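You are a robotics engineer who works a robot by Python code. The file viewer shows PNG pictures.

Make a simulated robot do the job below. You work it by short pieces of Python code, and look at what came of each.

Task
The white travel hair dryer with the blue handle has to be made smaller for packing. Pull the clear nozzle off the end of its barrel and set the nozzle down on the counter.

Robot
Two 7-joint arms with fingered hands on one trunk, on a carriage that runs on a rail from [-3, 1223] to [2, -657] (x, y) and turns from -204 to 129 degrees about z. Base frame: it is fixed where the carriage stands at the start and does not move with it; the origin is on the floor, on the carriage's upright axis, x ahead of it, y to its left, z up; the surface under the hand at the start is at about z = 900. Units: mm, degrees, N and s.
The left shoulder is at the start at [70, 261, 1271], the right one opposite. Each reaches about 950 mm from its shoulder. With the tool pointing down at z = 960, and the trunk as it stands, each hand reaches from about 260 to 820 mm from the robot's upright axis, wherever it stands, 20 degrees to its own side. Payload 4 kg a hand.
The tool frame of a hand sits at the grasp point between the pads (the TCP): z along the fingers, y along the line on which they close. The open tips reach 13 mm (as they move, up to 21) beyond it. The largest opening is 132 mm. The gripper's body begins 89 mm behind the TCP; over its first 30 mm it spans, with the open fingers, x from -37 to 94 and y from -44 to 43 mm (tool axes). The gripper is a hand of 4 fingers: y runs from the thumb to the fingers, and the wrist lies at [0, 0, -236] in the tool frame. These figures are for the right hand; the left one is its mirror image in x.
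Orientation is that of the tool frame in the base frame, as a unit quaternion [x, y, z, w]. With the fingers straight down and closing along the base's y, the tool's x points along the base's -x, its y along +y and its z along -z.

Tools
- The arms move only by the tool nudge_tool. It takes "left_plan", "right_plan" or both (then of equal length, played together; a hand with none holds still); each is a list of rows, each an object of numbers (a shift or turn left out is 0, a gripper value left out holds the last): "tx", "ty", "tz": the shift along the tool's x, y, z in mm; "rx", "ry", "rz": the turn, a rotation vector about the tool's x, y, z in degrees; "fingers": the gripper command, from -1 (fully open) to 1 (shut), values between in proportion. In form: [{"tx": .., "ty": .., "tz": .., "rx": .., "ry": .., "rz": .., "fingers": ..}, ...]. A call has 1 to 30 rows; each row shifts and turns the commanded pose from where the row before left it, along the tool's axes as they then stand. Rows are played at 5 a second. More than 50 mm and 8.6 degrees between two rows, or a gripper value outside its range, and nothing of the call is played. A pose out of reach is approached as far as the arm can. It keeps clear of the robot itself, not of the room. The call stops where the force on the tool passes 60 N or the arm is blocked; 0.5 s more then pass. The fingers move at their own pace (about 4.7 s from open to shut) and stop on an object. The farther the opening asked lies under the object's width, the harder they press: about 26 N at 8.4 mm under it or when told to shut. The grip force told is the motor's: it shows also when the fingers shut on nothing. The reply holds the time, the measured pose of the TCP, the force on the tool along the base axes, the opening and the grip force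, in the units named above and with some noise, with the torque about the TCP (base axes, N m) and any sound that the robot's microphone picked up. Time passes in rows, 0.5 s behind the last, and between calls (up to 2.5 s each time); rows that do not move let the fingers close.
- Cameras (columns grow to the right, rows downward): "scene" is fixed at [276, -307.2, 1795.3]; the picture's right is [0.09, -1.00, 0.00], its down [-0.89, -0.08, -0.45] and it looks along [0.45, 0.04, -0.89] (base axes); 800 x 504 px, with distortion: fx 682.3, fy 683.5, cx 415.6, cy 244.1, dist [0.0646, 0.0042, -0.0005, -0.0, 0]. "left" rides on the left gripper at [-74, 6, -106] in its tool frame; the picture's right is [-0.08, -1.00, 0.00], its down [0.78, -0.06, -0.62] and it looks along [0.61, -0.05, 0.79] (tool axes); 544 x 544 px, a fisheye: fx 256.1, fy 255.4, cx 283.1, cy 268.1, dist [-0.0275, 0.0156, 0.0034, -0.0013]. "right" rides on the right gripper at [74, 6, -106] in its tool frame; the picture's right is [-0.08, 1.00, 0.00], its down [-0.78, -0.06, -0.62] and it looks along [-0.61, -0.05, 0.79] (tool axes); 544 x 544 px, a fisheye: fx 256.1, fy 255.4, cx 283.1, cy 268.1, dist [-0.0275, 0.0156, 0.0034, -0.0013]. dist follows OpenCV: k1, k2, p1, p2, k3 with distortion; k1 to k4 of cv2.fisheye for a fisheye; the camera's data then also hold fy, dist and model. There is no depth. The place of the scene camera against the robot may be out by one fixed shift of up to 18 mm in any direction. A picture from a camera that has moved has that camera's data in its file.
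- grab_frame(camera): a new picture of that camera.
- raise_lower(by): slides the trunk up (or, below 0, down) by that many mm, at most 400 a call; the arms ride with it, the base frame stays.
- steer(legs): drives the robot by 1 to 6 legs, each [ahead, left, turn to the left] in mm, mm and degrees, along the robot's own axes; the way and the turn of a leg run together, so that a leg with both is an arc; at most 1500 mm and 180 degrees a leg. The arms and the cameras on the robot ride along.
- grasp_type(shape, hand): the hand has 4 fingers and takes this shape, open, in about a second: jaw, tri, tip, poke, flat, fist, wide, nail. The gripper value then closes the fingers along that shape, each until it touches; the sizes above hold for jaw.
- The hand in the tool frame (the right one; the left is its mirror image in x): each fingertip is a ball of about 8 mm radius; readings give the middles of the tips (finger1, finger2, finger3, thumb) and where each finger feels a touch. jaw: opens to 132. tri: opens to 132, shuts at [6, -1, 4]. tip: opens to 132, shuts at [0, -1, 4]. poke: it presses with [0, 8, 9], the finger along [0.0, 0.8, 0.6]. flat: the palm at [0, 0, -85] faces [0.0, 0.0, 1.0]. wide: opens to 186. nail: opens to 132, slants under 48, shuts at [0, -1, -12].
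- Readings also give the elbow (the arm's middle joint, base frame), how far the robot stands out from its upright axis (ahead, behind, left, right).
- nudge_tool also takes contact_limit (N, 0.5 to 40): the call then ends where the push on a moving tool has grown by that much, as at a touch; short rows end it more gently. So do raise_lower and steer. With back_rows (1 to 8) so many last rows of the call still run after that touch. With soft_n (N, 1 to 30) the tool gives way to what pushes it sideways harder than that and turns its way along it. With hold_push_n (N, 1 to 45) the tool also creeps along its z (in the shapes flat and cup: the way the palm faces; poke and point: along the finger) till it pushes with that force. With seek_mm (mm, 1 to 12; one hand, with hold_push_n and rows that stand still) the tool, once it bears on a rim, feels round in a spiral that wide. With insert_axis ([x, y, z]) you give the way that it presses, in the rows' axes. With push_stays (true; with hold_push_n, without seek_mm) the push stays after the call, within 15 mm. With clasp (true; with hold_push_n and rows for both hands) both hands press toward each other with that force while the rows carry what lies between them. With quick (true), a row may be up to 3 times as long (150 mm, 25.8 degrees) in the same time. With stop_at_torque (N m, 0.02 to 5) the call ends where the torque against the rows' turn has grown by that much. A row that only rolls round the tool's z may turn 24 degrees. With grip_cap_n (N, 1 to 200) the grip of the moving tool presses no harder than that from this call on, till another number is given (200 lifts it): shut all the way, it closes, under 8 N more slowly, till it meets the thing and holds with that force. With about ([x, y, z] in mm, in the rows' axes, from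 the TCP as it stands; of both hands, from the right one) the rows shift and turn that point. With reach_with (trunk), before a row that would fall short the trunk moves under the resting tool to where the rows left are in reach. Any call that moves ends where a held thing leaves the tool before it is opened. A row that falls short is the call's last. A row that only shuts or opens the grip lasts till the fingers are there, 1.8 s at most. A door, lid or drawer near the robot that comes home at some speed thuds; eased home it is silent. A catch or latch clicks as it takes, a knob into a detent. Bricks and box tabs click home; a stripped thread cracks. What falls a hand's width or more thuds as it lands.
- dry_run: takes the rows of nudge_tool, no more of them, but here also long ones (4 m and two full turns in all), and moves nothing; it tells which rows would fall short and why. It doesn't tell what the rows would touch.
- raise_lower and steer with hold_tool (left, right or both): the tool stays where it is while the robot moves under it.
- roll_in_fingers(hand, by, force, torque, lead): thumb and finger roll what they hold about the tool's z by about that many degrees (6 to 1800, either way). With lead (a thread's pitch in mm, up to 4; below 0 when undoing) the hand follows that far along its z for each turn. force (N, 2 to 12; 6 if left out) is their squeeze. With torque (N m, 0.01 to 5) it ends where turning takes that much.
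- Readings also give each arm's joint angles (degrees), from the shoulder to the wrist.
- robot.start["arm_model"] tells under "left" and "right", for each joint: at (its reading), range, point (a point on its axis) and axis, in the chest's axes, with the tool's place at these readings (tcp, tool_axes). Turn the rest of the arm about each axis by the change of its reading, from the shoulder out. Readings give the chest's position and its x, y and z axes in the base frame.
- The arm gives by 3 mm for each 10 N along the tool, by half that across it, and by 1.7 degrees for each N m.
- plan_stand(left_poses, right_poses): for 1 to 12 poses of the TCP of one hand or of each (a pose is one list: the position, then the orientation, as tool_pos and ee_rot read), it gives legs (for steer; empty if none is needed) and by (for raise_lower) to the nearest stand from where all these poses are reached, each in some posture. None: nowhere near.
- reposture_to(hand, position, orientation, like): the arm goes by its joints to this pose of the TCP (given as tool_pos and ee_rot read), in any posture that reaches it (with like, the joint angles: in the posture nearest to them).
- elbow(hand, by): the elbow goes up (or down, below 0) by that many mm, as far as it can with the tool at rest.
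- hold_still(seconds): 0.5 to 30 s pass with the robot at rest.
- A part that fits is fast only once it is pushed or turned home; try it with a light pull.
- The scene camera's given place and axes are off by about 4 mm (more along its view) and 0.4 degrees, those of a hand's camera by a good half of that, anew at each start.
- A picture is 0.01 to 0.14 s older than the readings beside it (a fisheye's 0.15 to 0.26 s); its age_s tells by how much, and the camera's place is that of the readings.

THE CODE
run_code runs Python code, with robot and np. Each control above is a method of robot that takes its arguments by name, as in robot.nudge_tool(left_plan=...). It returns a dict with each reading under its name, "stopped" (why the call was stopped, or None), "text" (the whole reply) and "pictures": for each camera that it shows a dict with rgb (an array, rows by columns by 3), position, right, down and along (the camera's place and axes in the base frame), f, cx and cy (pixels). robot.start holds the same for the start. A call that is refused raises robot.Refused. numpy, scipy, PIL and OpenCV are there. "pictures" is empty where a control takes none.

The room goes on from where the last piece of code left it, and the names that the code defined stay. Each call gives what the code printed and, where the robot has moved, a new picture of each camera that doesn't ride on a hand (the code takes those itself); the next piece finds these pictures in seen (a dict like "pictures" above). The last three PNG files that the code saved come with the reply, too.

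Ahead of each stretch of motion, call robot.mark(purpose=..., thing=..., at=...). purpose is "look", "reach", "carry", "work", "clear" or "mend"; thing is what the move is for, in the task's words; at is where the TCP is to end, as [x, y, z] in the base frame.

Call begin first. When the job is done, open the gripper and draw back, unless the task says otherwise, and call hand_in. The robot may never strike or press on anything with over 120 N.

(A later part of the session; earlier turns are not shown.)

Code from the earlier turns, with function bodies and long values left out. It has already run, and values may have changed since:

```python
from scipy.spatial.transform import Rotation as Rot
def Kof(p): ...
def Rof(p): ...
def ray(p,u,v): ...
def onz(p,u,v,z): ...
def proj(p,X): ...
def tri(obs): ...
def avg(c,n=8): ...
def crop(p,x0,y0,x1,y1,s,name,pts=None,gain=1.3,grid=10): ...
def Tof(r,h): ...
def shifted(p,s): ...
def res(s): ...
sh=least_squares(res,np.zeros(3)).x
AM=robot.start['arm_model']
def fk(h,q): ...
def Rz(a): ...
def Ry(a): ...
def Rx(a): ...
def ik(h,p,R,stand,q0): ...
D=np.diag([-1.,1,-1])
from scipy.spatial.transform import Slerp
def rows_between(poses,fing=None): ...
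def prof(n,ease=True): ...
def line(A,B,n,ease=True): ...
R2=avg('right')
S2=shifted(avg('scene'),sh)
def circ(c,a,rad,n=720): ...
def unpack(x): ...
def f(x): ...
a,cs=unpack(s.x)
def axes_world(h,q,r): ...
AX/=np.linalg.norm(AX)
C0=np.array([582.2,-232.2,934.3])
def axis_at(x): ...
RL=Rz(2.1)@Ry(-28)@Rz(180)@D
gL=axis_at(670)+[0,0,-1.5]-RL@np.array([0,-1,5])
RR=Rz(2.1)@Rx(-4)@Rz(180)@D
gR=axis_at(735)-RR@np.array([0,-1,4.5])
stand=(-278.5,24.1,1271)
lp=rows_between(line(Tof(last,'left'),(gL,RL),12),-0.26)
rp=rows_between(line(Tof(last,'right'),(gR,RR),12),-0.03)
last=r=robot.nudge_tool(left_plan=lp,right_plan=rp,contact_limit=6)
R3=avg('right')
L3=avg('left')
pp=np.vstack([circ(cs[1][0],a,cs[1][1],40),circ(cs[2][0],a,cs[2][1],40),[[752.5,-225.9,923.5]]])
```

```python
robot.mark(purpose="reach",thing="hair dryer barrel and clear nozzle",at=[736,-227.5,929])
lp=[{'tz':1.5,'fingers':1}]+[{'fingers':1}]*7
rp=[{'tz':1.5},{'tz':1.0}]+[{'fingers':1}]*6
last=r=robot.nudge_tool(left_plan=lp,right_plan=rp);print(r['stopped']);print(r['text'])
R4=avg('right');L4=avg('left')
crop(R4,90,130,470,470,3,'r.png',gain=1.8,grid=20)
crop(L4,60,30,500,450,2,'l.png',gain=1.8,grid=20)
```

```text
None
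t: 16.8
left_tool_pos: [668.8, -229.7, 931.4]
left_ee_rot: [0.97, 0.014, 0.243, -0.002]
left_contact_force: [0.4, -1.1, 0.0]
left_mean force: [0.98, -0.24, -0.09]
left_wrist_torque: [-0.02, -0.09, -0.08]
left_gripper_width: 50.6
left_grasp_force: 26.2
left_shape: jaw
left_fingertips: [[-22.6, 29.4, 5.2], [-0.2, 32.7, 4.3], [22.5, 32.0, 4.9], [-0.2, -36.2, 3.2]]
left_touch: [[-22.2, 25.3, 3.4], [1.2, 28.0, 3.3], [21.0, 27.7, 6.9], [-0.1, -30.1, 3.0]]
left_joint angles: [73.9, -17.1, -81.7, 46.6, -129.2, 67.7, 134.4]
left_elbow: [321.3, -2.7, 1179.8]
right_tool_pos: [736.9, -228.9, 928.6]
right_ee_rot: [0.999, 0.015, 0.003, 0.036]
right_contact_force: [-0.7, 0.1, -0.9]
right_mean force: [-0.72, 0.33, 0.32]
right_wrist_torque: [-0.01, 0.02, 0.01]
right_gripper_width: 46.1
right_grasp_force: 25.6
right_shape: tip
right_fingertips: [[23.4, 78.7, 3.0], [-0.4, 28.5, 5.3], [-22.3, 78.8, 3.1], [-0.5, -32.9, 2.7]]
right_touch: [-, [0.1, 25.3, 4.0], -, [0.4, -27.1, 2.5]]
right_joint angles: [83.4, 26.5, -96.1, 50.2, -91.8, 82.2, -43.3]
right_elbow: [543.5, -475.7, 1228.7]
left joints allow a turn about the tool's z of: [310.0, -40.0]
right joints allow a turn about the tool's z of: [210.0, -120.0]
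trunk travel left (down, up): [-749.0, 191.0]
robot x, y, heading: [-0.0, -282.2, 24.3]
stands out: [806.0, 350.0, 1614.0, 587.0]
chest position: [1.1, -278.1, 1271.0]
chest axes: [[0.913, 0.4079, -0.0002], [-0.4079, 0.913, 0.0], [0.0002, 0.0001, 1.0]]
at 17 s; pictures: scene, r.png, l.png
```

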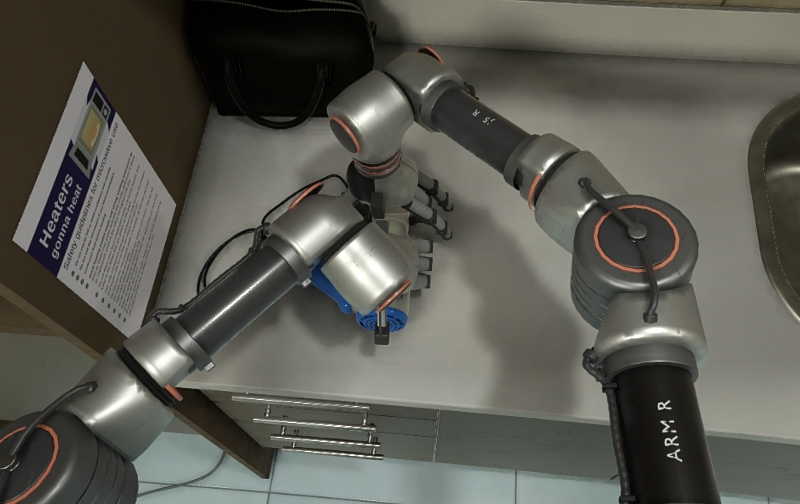

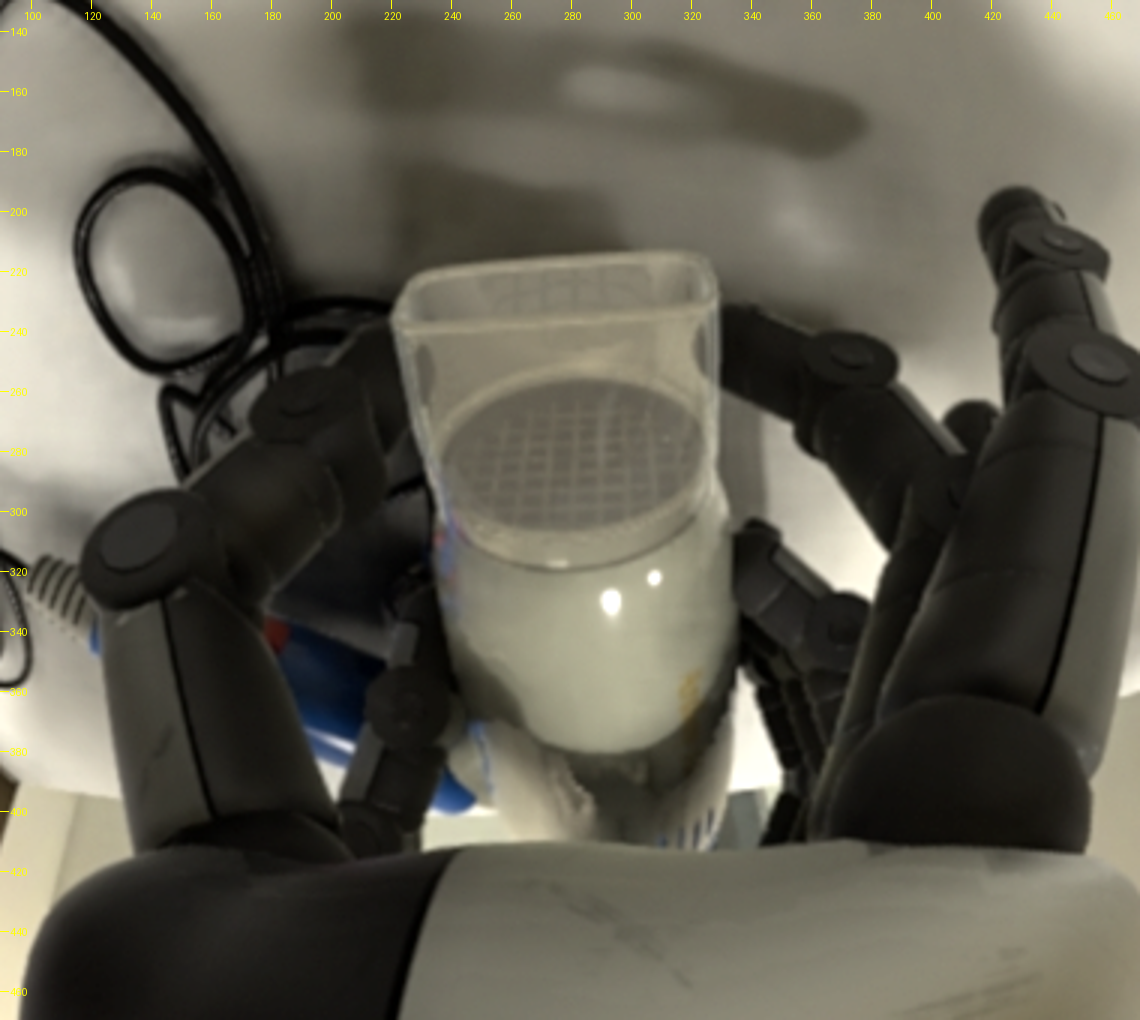

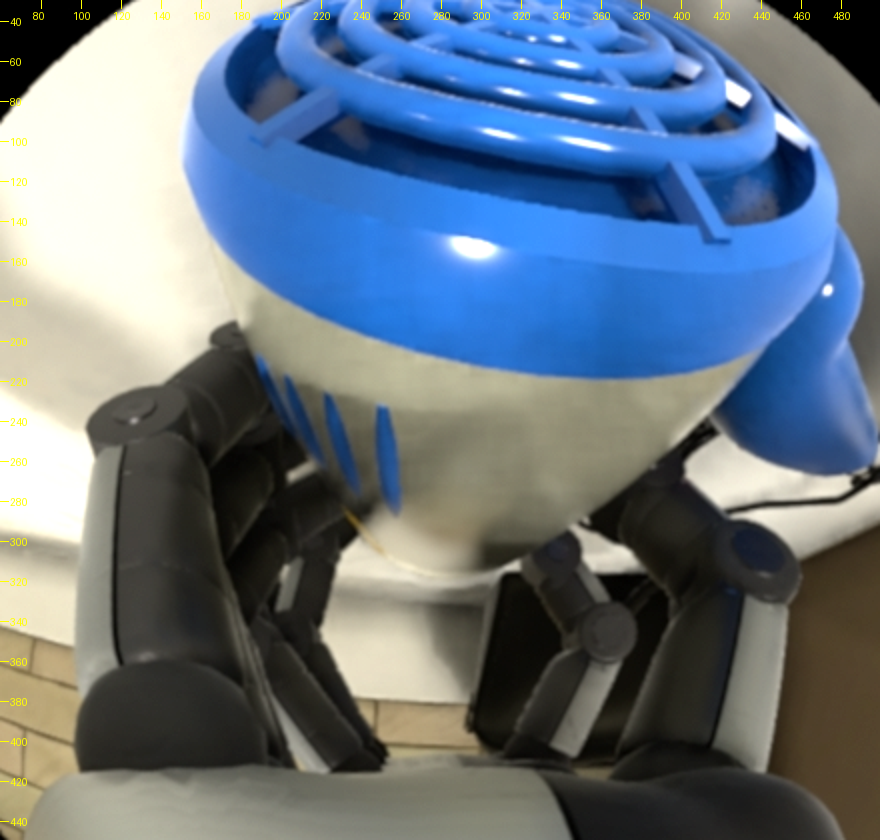

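```python
p,R_=Tof(last,'right')
dirv=np.array([0.999,0.037,-0.02]);dirv/=np.linalg.norm(dirv)
robot.mark(purpose="work",thing="clear nozzle",at=[float(x) for x in p+dirv*34])
rp=rows_between(line((p,R_),(p+dirv*34,R_),15))
last=r=robot.nudge_tool(right_plan=rp,contact_limit=35);print(r['stopped']);print(r['text'])
R5=avg('right');L5=avg('left')
crop(R5,90,130,470,470,3,'r.png',gain=1.8,grid=20)
crop(L5,60,30,500,450,2,'l.png',gain=1.8,grid=20)
```

```text
None
t: 20.0
left_tool_pos: [668.8, -229.7, 931.1]
left_ee_rot: [0.97, 0.015, 0.242, -0.002]
left_contact_force: [-0.4, -0.5, -0.3]
left_wrist_torque: [-0.05, -0.05, -0.03]
left_gripper_width: 50.6
left_grasp_force: 26.1
left_shape: jaw
left_fingertips: [[-22.6, 29.4, 5.2], [-0.2, 32.7, 4.3], [22.5, 32.0, 4.9], [-0.2, -36.2, 3.2]]
left_touch: [[-21.7, 24.1, 3.0], [1.4, 27.9, 3.0], [20.5, 27.7, 6.5], [0.7, -30.2, 3.1]]
left_joint angles: [73.9, -17.1, -81.7, 46.6, -129.2, 67.7, 134.5]
left_elbow: [321.3, -2.7, 1179.8]
right_tool_pos: [769.4, -227.9, 926.8]
right_ee_rot: [0.999, 0.014, 0.002, 0.035]
right_contact_force: [0.2, 0.5, 0.3]
right_wrist_torque: [0.01, -0.03, 0.05]
right_gripper_width: 46.1
right_grasp_force: 26.2
right_shape: tip
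right_fingertips: [[23.6, 76.9, 3.9], [-0.4, 28.5, 5.3], [-23.1, 78.3, 3.9], [-0.5, -32.9, 2.7]]
right_touch: [-, [0.3, 24.9, 3.7], -, [0.3, -27.1, 3.0]]
right_joint angles: [82.8, 21.8, -95.3, 37.3, -91.0, 82.2, -51.5]
right_elbow: [535.4, -443.9, 1222.7]
right joints allow a turn about the tool's z of: [220.0, -120.0]
trunk travel left (down, up): [-749.0, 191.0]
robot x, y, heading: [-0.0, -282.2, 24.3]
stands out: [820.0, 350.0, 1614.0, 587.0]
chest position: [1.2, -278.1, 1271.0]
chest axes: [[0.913, 0.4079, -0.0003], [-0.4079, 0.913, 0.0001], [0.0003, 0.0001, 1.0]]
heard: pop
at 20 s; pictures: scene, r.png, l.png
```

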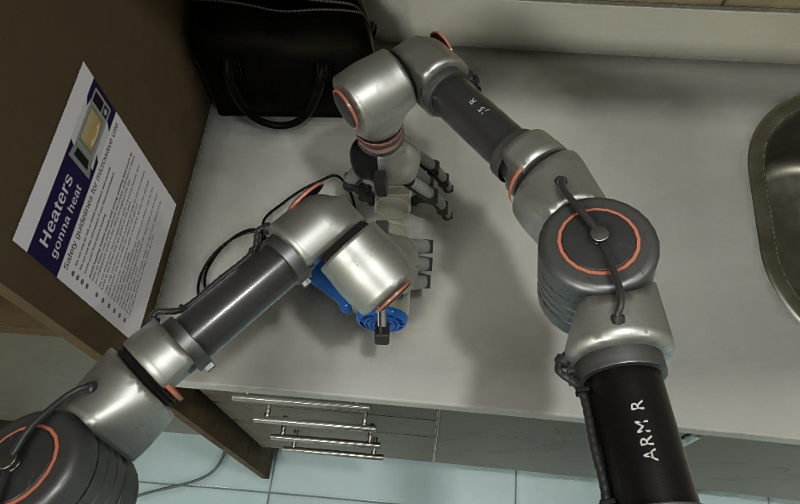

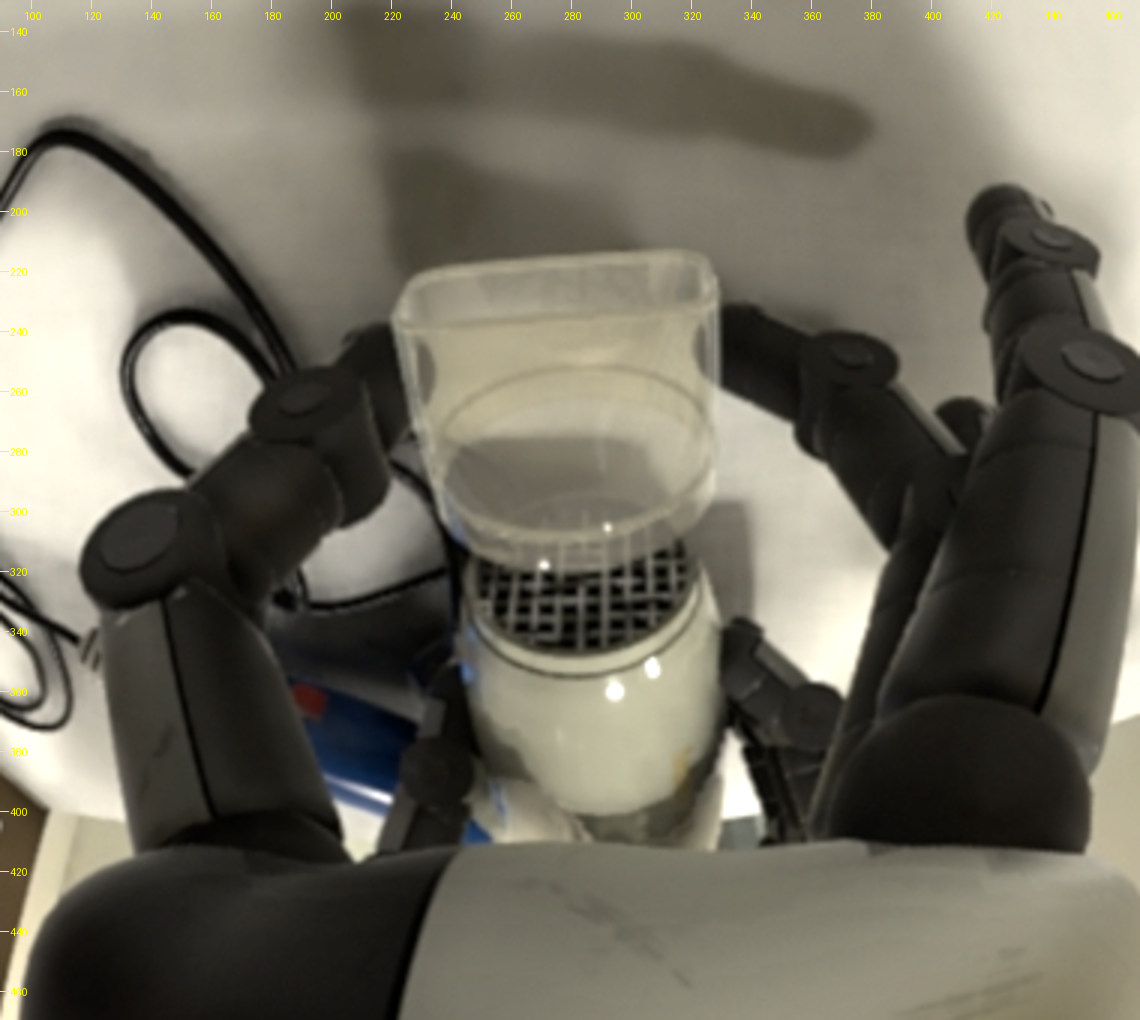

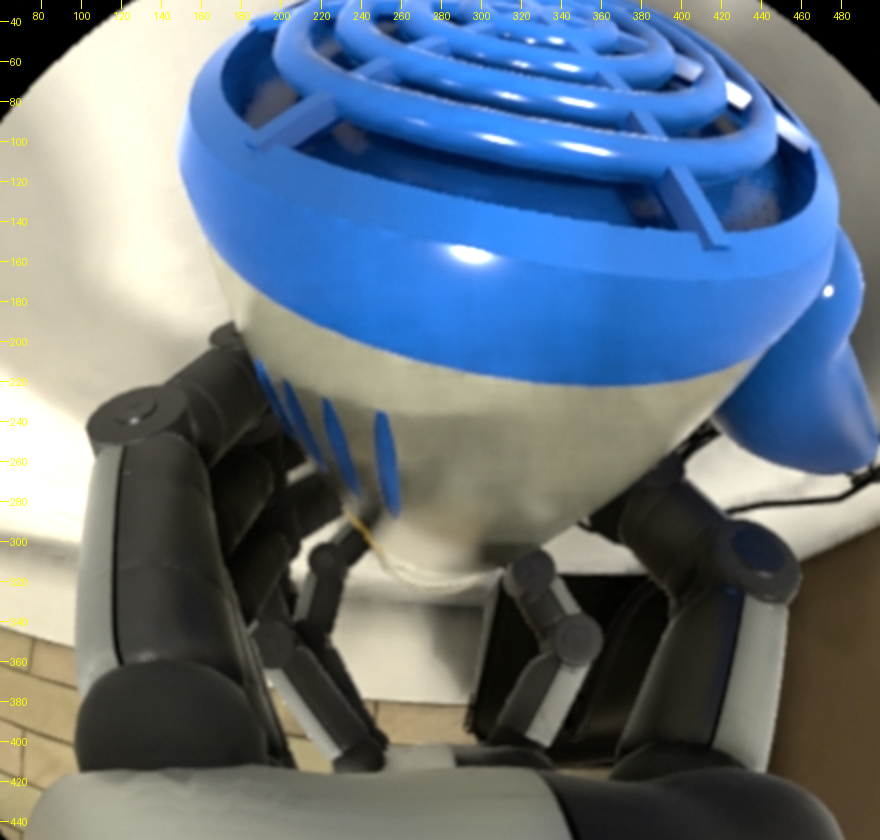

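```python
p,R_=Tof(last,'right');pl,Rl=Tof(last,'left')
RP=Rz(2)@Ry(16)@Rx(-2)@Rz(180)@D
place=np.array([735,-395,921.])
n=14;s_=prof(n);sl=Slerp([0,1],Rot.from_matrix([R_,RP]))
c0,c1,c2,c3=p,p+[3,-40,55],place+[10,5,60],place+[0,0,10]
poses=[((1-u)**3*c0+3*u*(1-u)**2*c1+3*u*u*(1-u)*c2+u**3*c3, sl(float(np.clip((u-.25)/.7,0,1))).as_matrix()) for u in s_]
rp=rows_between(poses)
backL=pl-Rl[:,2]*150
lp=[{'fingers':-0.3}]*7+rows_between(line((pl,Rl),(backL,Rl),7),-0.3)
d=robot.dry_run(left_plan=lp,right_plan=rp)['text'];print(d)
if d.startswith('every row'):
    robot.mark(purpose="carry",thing="clear nozzle",at=[float(x) for x in place])
    last=r=robot.nudge_tool(left_plan=lp,right_plan=rp);print(r['stopped']);print(r['text'])
    R6=avg('right');L6=avg('left')
    crop(R6,30,100,500,470,2,'r.png',gain=1.5,grid=20)
    crop(L6,60,10,540,450,2,'l.png',gain=1.5,grid=20)
```

```text
every row is in reach
left fingertips at the last pose, as now bent (base frame): [[581.0, -263.0, 1049.0], [601.0, -265.0, 1060.0], [622.0, -264.0, 1071.0], [598.0, -196.0, 1062.0]]
right fingertips at the last pose, as now bent (base frame): [[761.0, -470.0, 925.0], [736.0, -423.0, 928.0], [716.0, -473.0, 937.0], [733.0, -361.0, 928.0]]
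None
t: 23.3
left_tool_pos: [598.7, -233.2, 1065.7]
left_ee_rot: [0.97, 0.015, 0.241, -0.003]
left_contact_force: [-0.2, 0.0, -0.4]
left_wrist_torque: [0.01, 0.03, -0.01]
left_gripper_width: 82.9
left_grasp_force: 0.1
left_shape: jaw
left_fingertips: [[-22.9, 50.6, 4.0], [-0.1, 50.9, 4.7], [22.7, 50.9, 5.8], [0.3, -51.5, 4.8]]
left_joint angles: [84.2, -9.3, -77.4, 72.0, -123.1, 85.4, 146.2]
left_elbow: [323.2, 51.3, 1242.8]
right_tool_pos: [734.9, -395.1, 931.5]
right_ee_rot: [0.99, 0.02, -0.139, 0.02]
right_contact_force: [0.2, 0.0, 0.4]
right_wrist_torque: [0.03, 0.01, 0.03]
right_gripper_width: 46.1
right_grasp_force: 25.5
right_shape: tip
right_fingertips: [[23.6, 76.9, 3.9], [-0.4, 28.5, 5.3], [-23.1, 78.3, 3.9], [-0.5, -32.9, 2.7]]
right_touch: [-, [0.1, 25.2, 4.1], -, [-0.4, -26.7, 3.1]]
right_joint angles: [80.6, 41.2, -93.6, 45.9, -83.0, 93.3, -63.8]
right_elbow: [531.7, -570.6, 1221.8]
left joints allow a turn about the tool's z of: [320.0, -50.0]
right joints allow a turn about the tool's z of: [230.0, -100.0]
trunk travel left (down, up): [-749.0, 191.0]
robot x, y, heading: [-0.0, -282.2, 24.3]
stands out: [806.0, 350.0, 1614.0, 587.0]
chest position: [0.9, -278.2, 1271.0]
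chest axes: [[0.913, 0.4079, 0.0], [-0.4079, 0.913, 0.0], [0.0, 0.0, 1.0]]
at 23 s; pictures: scene, r.png, l.png
```

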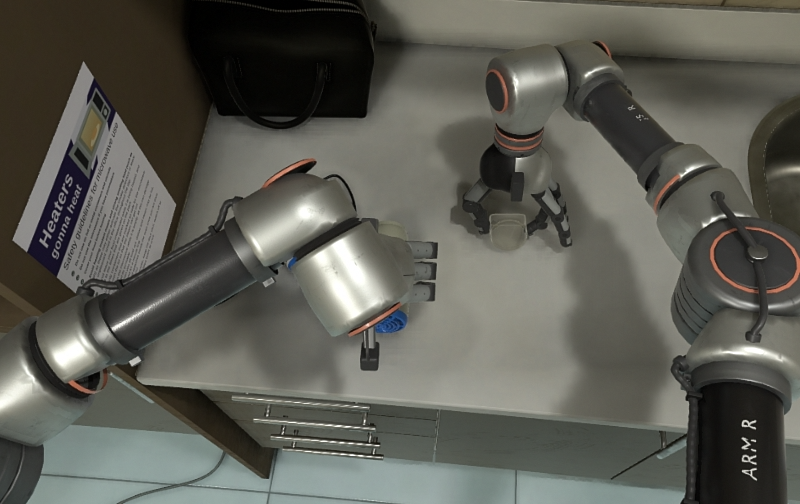

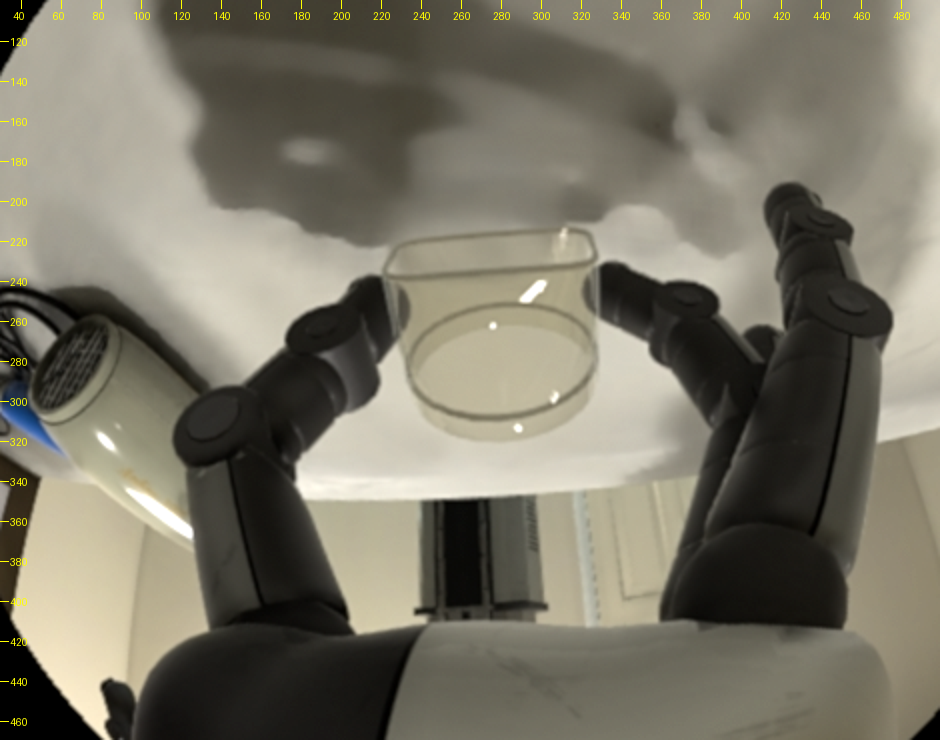

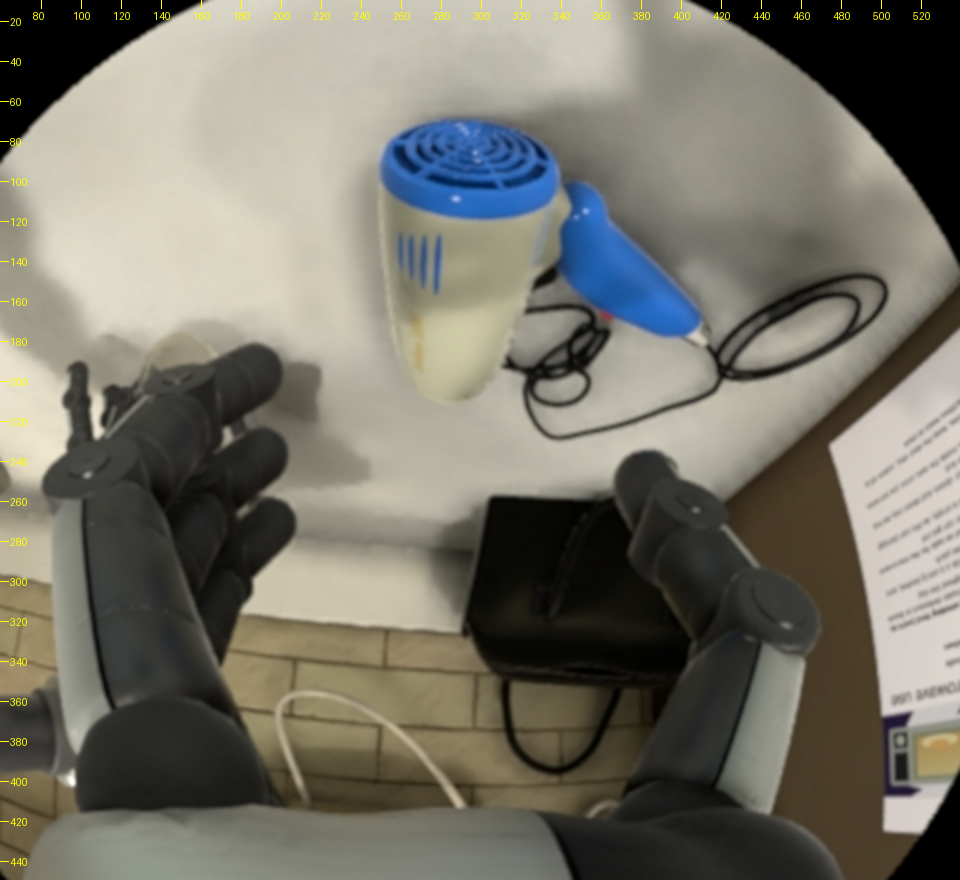

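```python
p,R_=Tof(last,'right')
robot.mark(purpose="carry",thing="clear nozzle",at=[float(x) for x in place])
rp=rows_between(line((p,R_),(p+[0,0,-17],R_),12,ease=False))
last=r=robot.nudge_tool(right_plan=rp,contact_limit=2.0);print(r['stopped']);print(r['text'])
R7=avg('right');crop(R7,30,100,500,470,2,'r.png',gain=1.5,grid=20)
```

```text
stopped in row 11 (right hand): the force on the tool changed by as much as was asked; the commanded pose now lies on the row's line, as far along as the tool got
t: 26.1
left_tool_pos: [598.8, -233.2, 1065.5]
left_ee_rot: [0.97, 0.015, 0.241, -0.003]
left_contact_force: [0.0, -0.4, -0.3]
left_wrist_torque: [-0.01, -0.01, 0.0]
left_gripper_width: 82.9
left_grasp_force: 0.0
left_shape: jaw
left_fingertips: [[-22.9, 50.6, 4.0], [-0.1, 50.9, 4.7], [22.7, 50.9, 5.8], [0.3, -51.5, 4.8]]
left_joint angles: [84.1, -9.4, -77.4, 72.0, -123.1, 85.4, 146.1]
left_elbow: [325.8, 51.7, 1242.6]
right_tool_pos: [735.4, -393.8, 921.1]
right_ee_rot: [0.99, 0.02, -0.139, 0.02]
right_contact_force: [0.1, -0.2, -0.1]
right_wrist_torque: [0.02, 0.04, -0.02]
right_gripper_width: 46.1
right_grasp_force: 26.4
right_shape: tip
right_fingertips: [[23.6, 76.9, 3.9], [-0.4, 28.5, 5.3], [-23.1, 78.3, 3.9], [-0.5, -32.9, 2.7]]
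right_touch: [-, [0.2, 24.7, 4.4], -, [-0.5, -27.4, 3.1]]
right_joint angles: [79.6, 40.8, -93.6, 45.1, -83.1, 92.3, -64.3]
right_elbow: [528.1, -566.2, 1214.4]
right joints allow a turn about the tool's z of: [230.0, -100.0]
trunk travel left (down, up): [-749.0, 191.0]
robot x, y, heading: [-0.0, -282.2, 24.3]
stands out: [806.0, 350.0, 1614.0, 587.0]
chest position: [0.8, -278.2, 1271.0]
chest axes: [[0.913, 0.4079, 0.0001], [-0.4079, 0.913, 0.0], [-0.0001, 0.0, 1.0]]
stopped in row 11 (right hand): the force on the tool changed by as much as was asked; the commanded pose now lies on the row's line, as far along as the tool got
at 26 s; pictures: scene, r.png
```

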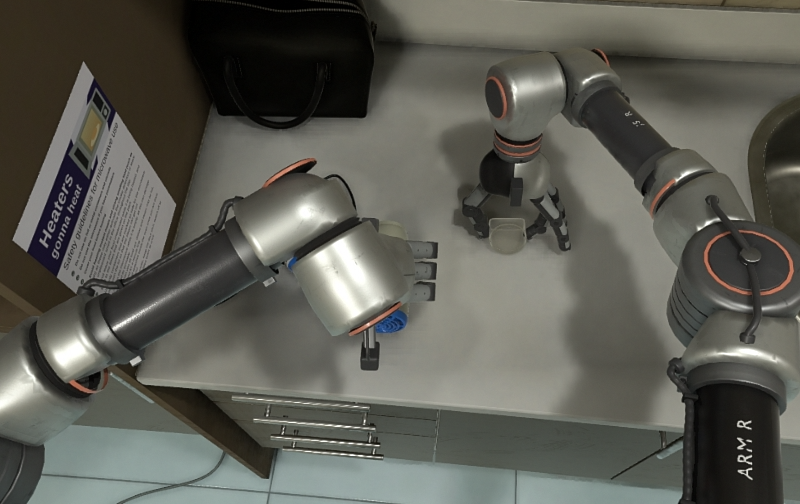

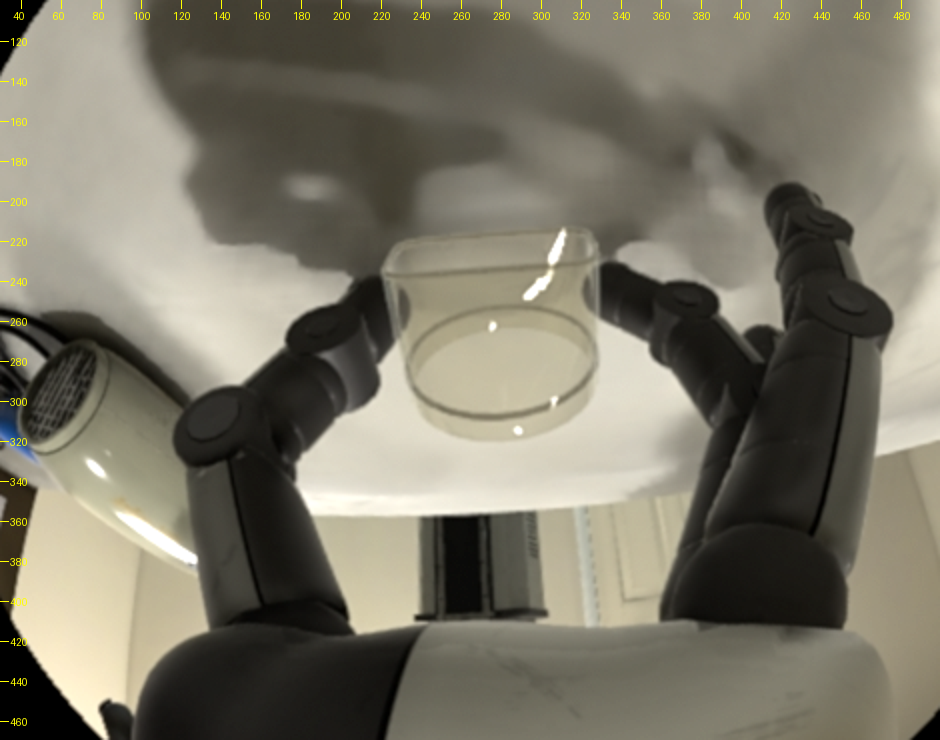

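```python
p,R_=Tof(last,'right');pl,Rl=Tof(last,'left')
end=p+[-30,0,170]
robot.mark(purpose="clear",thing="clear nozzle",at=[float(x) for x in end])
poses=[(p+np.array([-30*u*u,0,170*u]),R_) for u in prof(8)]
rp=[{'fingers':-0.2}]*8+rows_between(poses,-0.2)
lp=[{'tz':0}]*8+rows_between(line((pl,Rl),(pl-Rl[:,2]*70,Rl),8))
last=r=robot.nudge_tool(left_plan=lp,right_plan=rp);print(r['stopped']);print(r['text'])
R8=avg('right');L8=avg('left');S8=shifted(avg('scene'),sh)
crop(R8,40,100,480,430,3,'r.png',gain=1.5,grid=20)
crop(L8,60,10,540,350,2,'l.png',gain=1.5,grid=20)
crop(S8,340,170,580,340,5,'s.png',gain=1.5,grid=20)
```

```text
None
t: 30.8
left_tool_pos: [566.4, -232.5, 1126.2]
left_ee_rot: [0.97, 0.015, 0.241, -0.003]
left_contact_force: [-0.3, 0.3, -0.4]
left_wrist_torque: [0.0, 0.0, -0.02]
left_gripper_width: 82.9
left_grasp_force: 0.0
left_shape: jaw
left_fingertips: [[-22.9, 50.6, 4.0], [-0.1, 50.9, 4.7], [22.7, 50.9, 5.8], [0.3, -51.5, 4.8]]
left_joint angles: [89.0, -7.9, -73.7, 78.6, -119.1, 92.2, 149.4]
left_elbow: [324.8, 65.6, 1274.1]
right_tool_pos: [707.1, -395.4, 1090.3]
right_ee_rot: [0.99, 0.02, -0.138, 0.02]
right_contact_force: [0.5, -0.1, -0.5]
right_wrist_torque: [0.02, 0.05, 0.05]
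right_gripper_width: 78.3
right_grasp_force: 0.1
right_shape: tip
right_fingertips: [[22.8, 103.1, -11.9], [0.4, 46.6, 5.2], [-23.3, 101.5, -11.7], [0.5, -48.6, 2.2]]
right_joint angles: [93.6, 47.3, -90.2, 59.7, -81.6, 107.6, -54.4]
right_elbow: [523.9, -605.6, 1290.7]
left joints allow a turn about the tool's z of: [320.0, -40.0]
right joints allow a turn about the tool's z of: [230.0, -110.0]
trunk travel left (down, up): [-749.0, 191.0]
robot x, y, heading: [-0.0, -282.2, 24.3]
stands out: [806.0, 350.0, 1614.0, 587.0]
chest position: [1.0, -278.0, 1271.0]
chest axes: [[0.913, 0.4079, -0.0001], [-0.4079, 0.913, -0.0001], [0.0001, 0.0002, 1.0]]
at 31 s; pictures: scene, r.png, l.png, s.png
```

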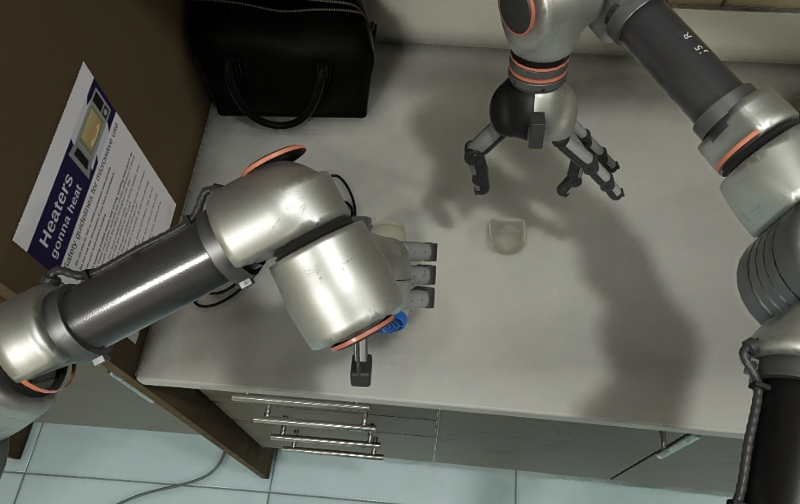

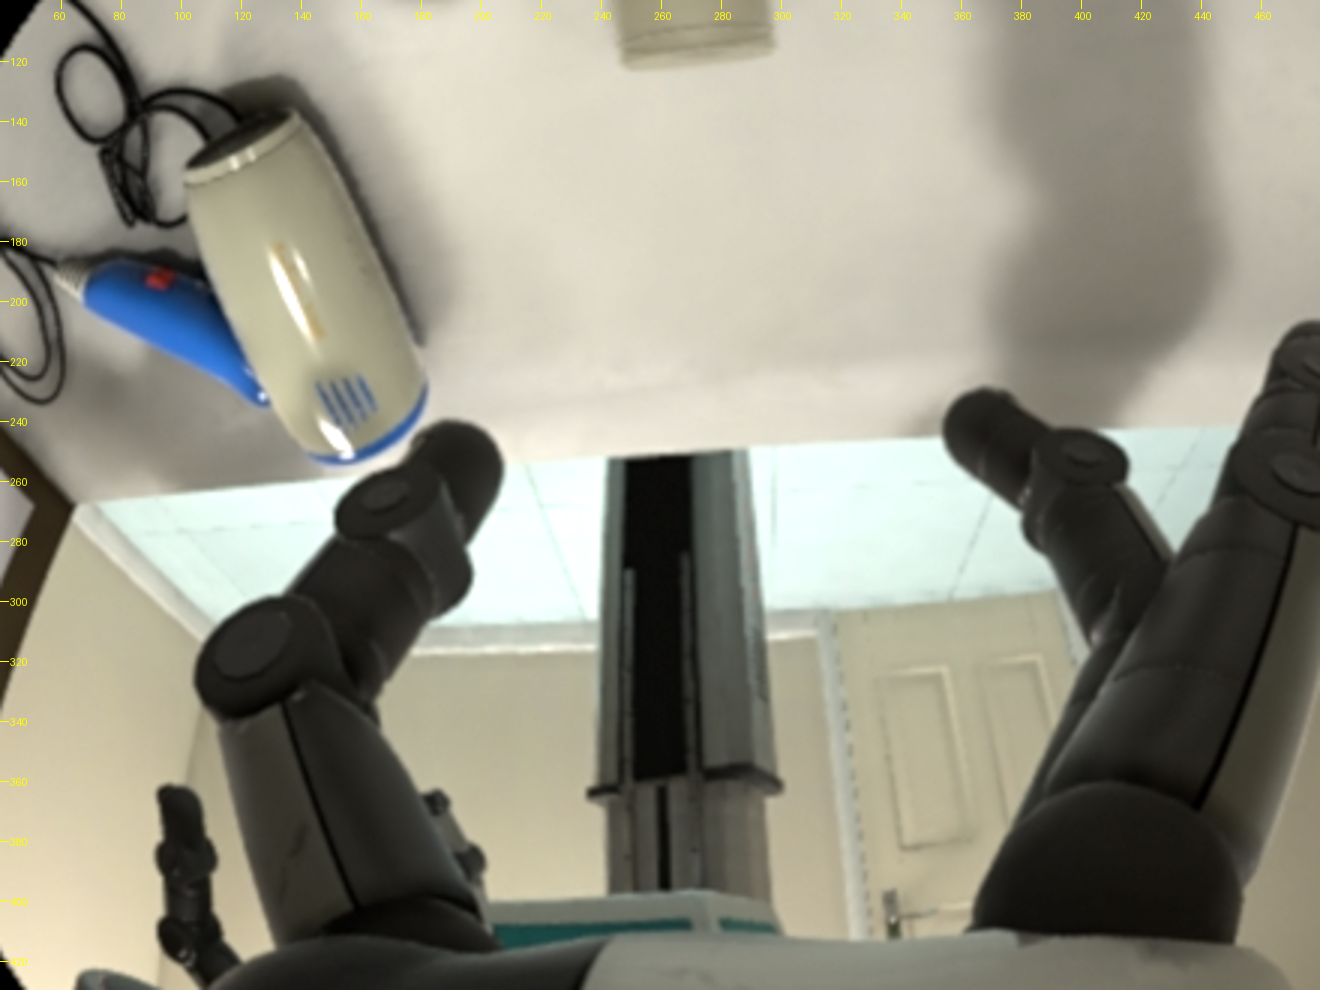

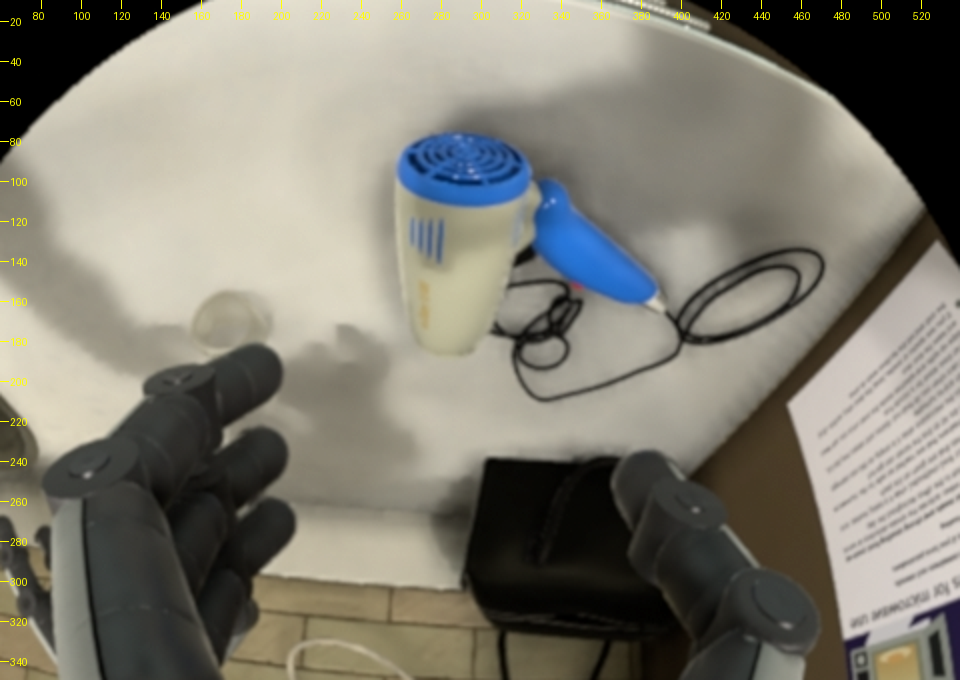

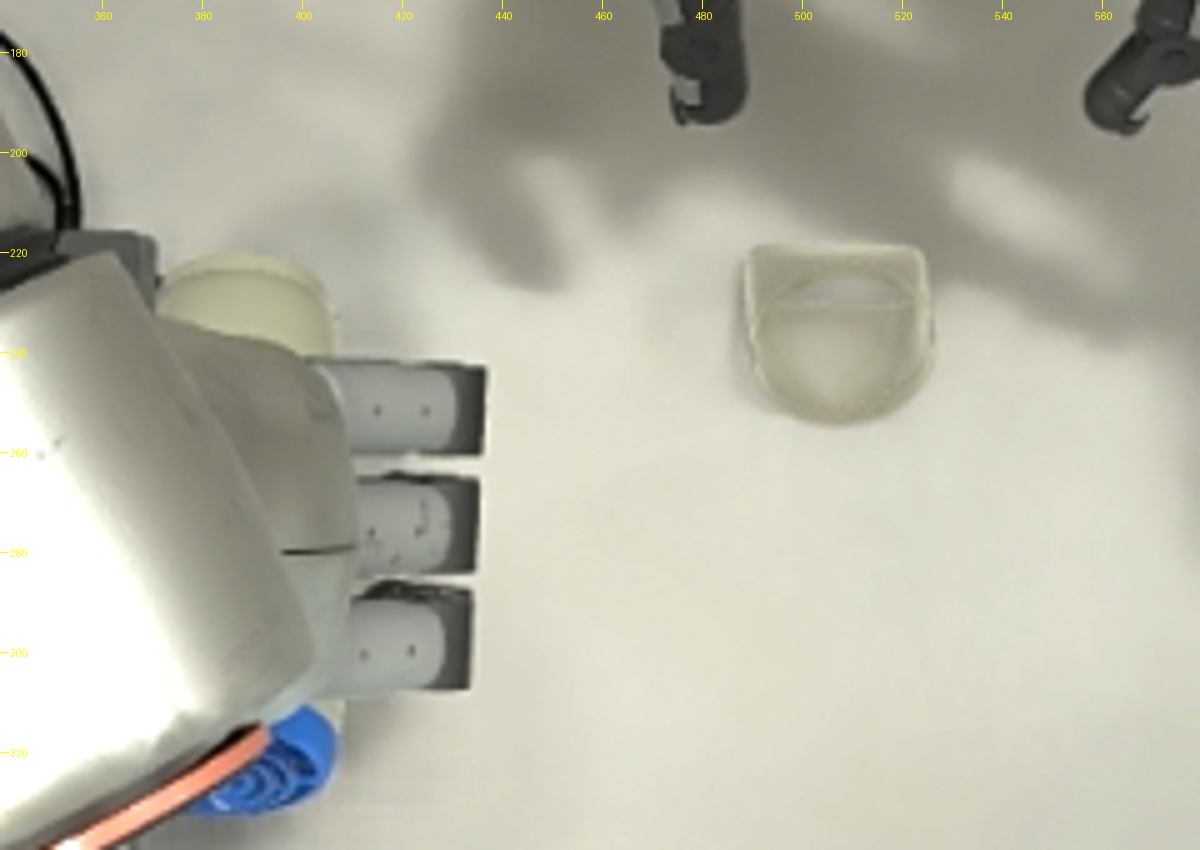

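Request:
hand_in()

```text
Handed in.
```

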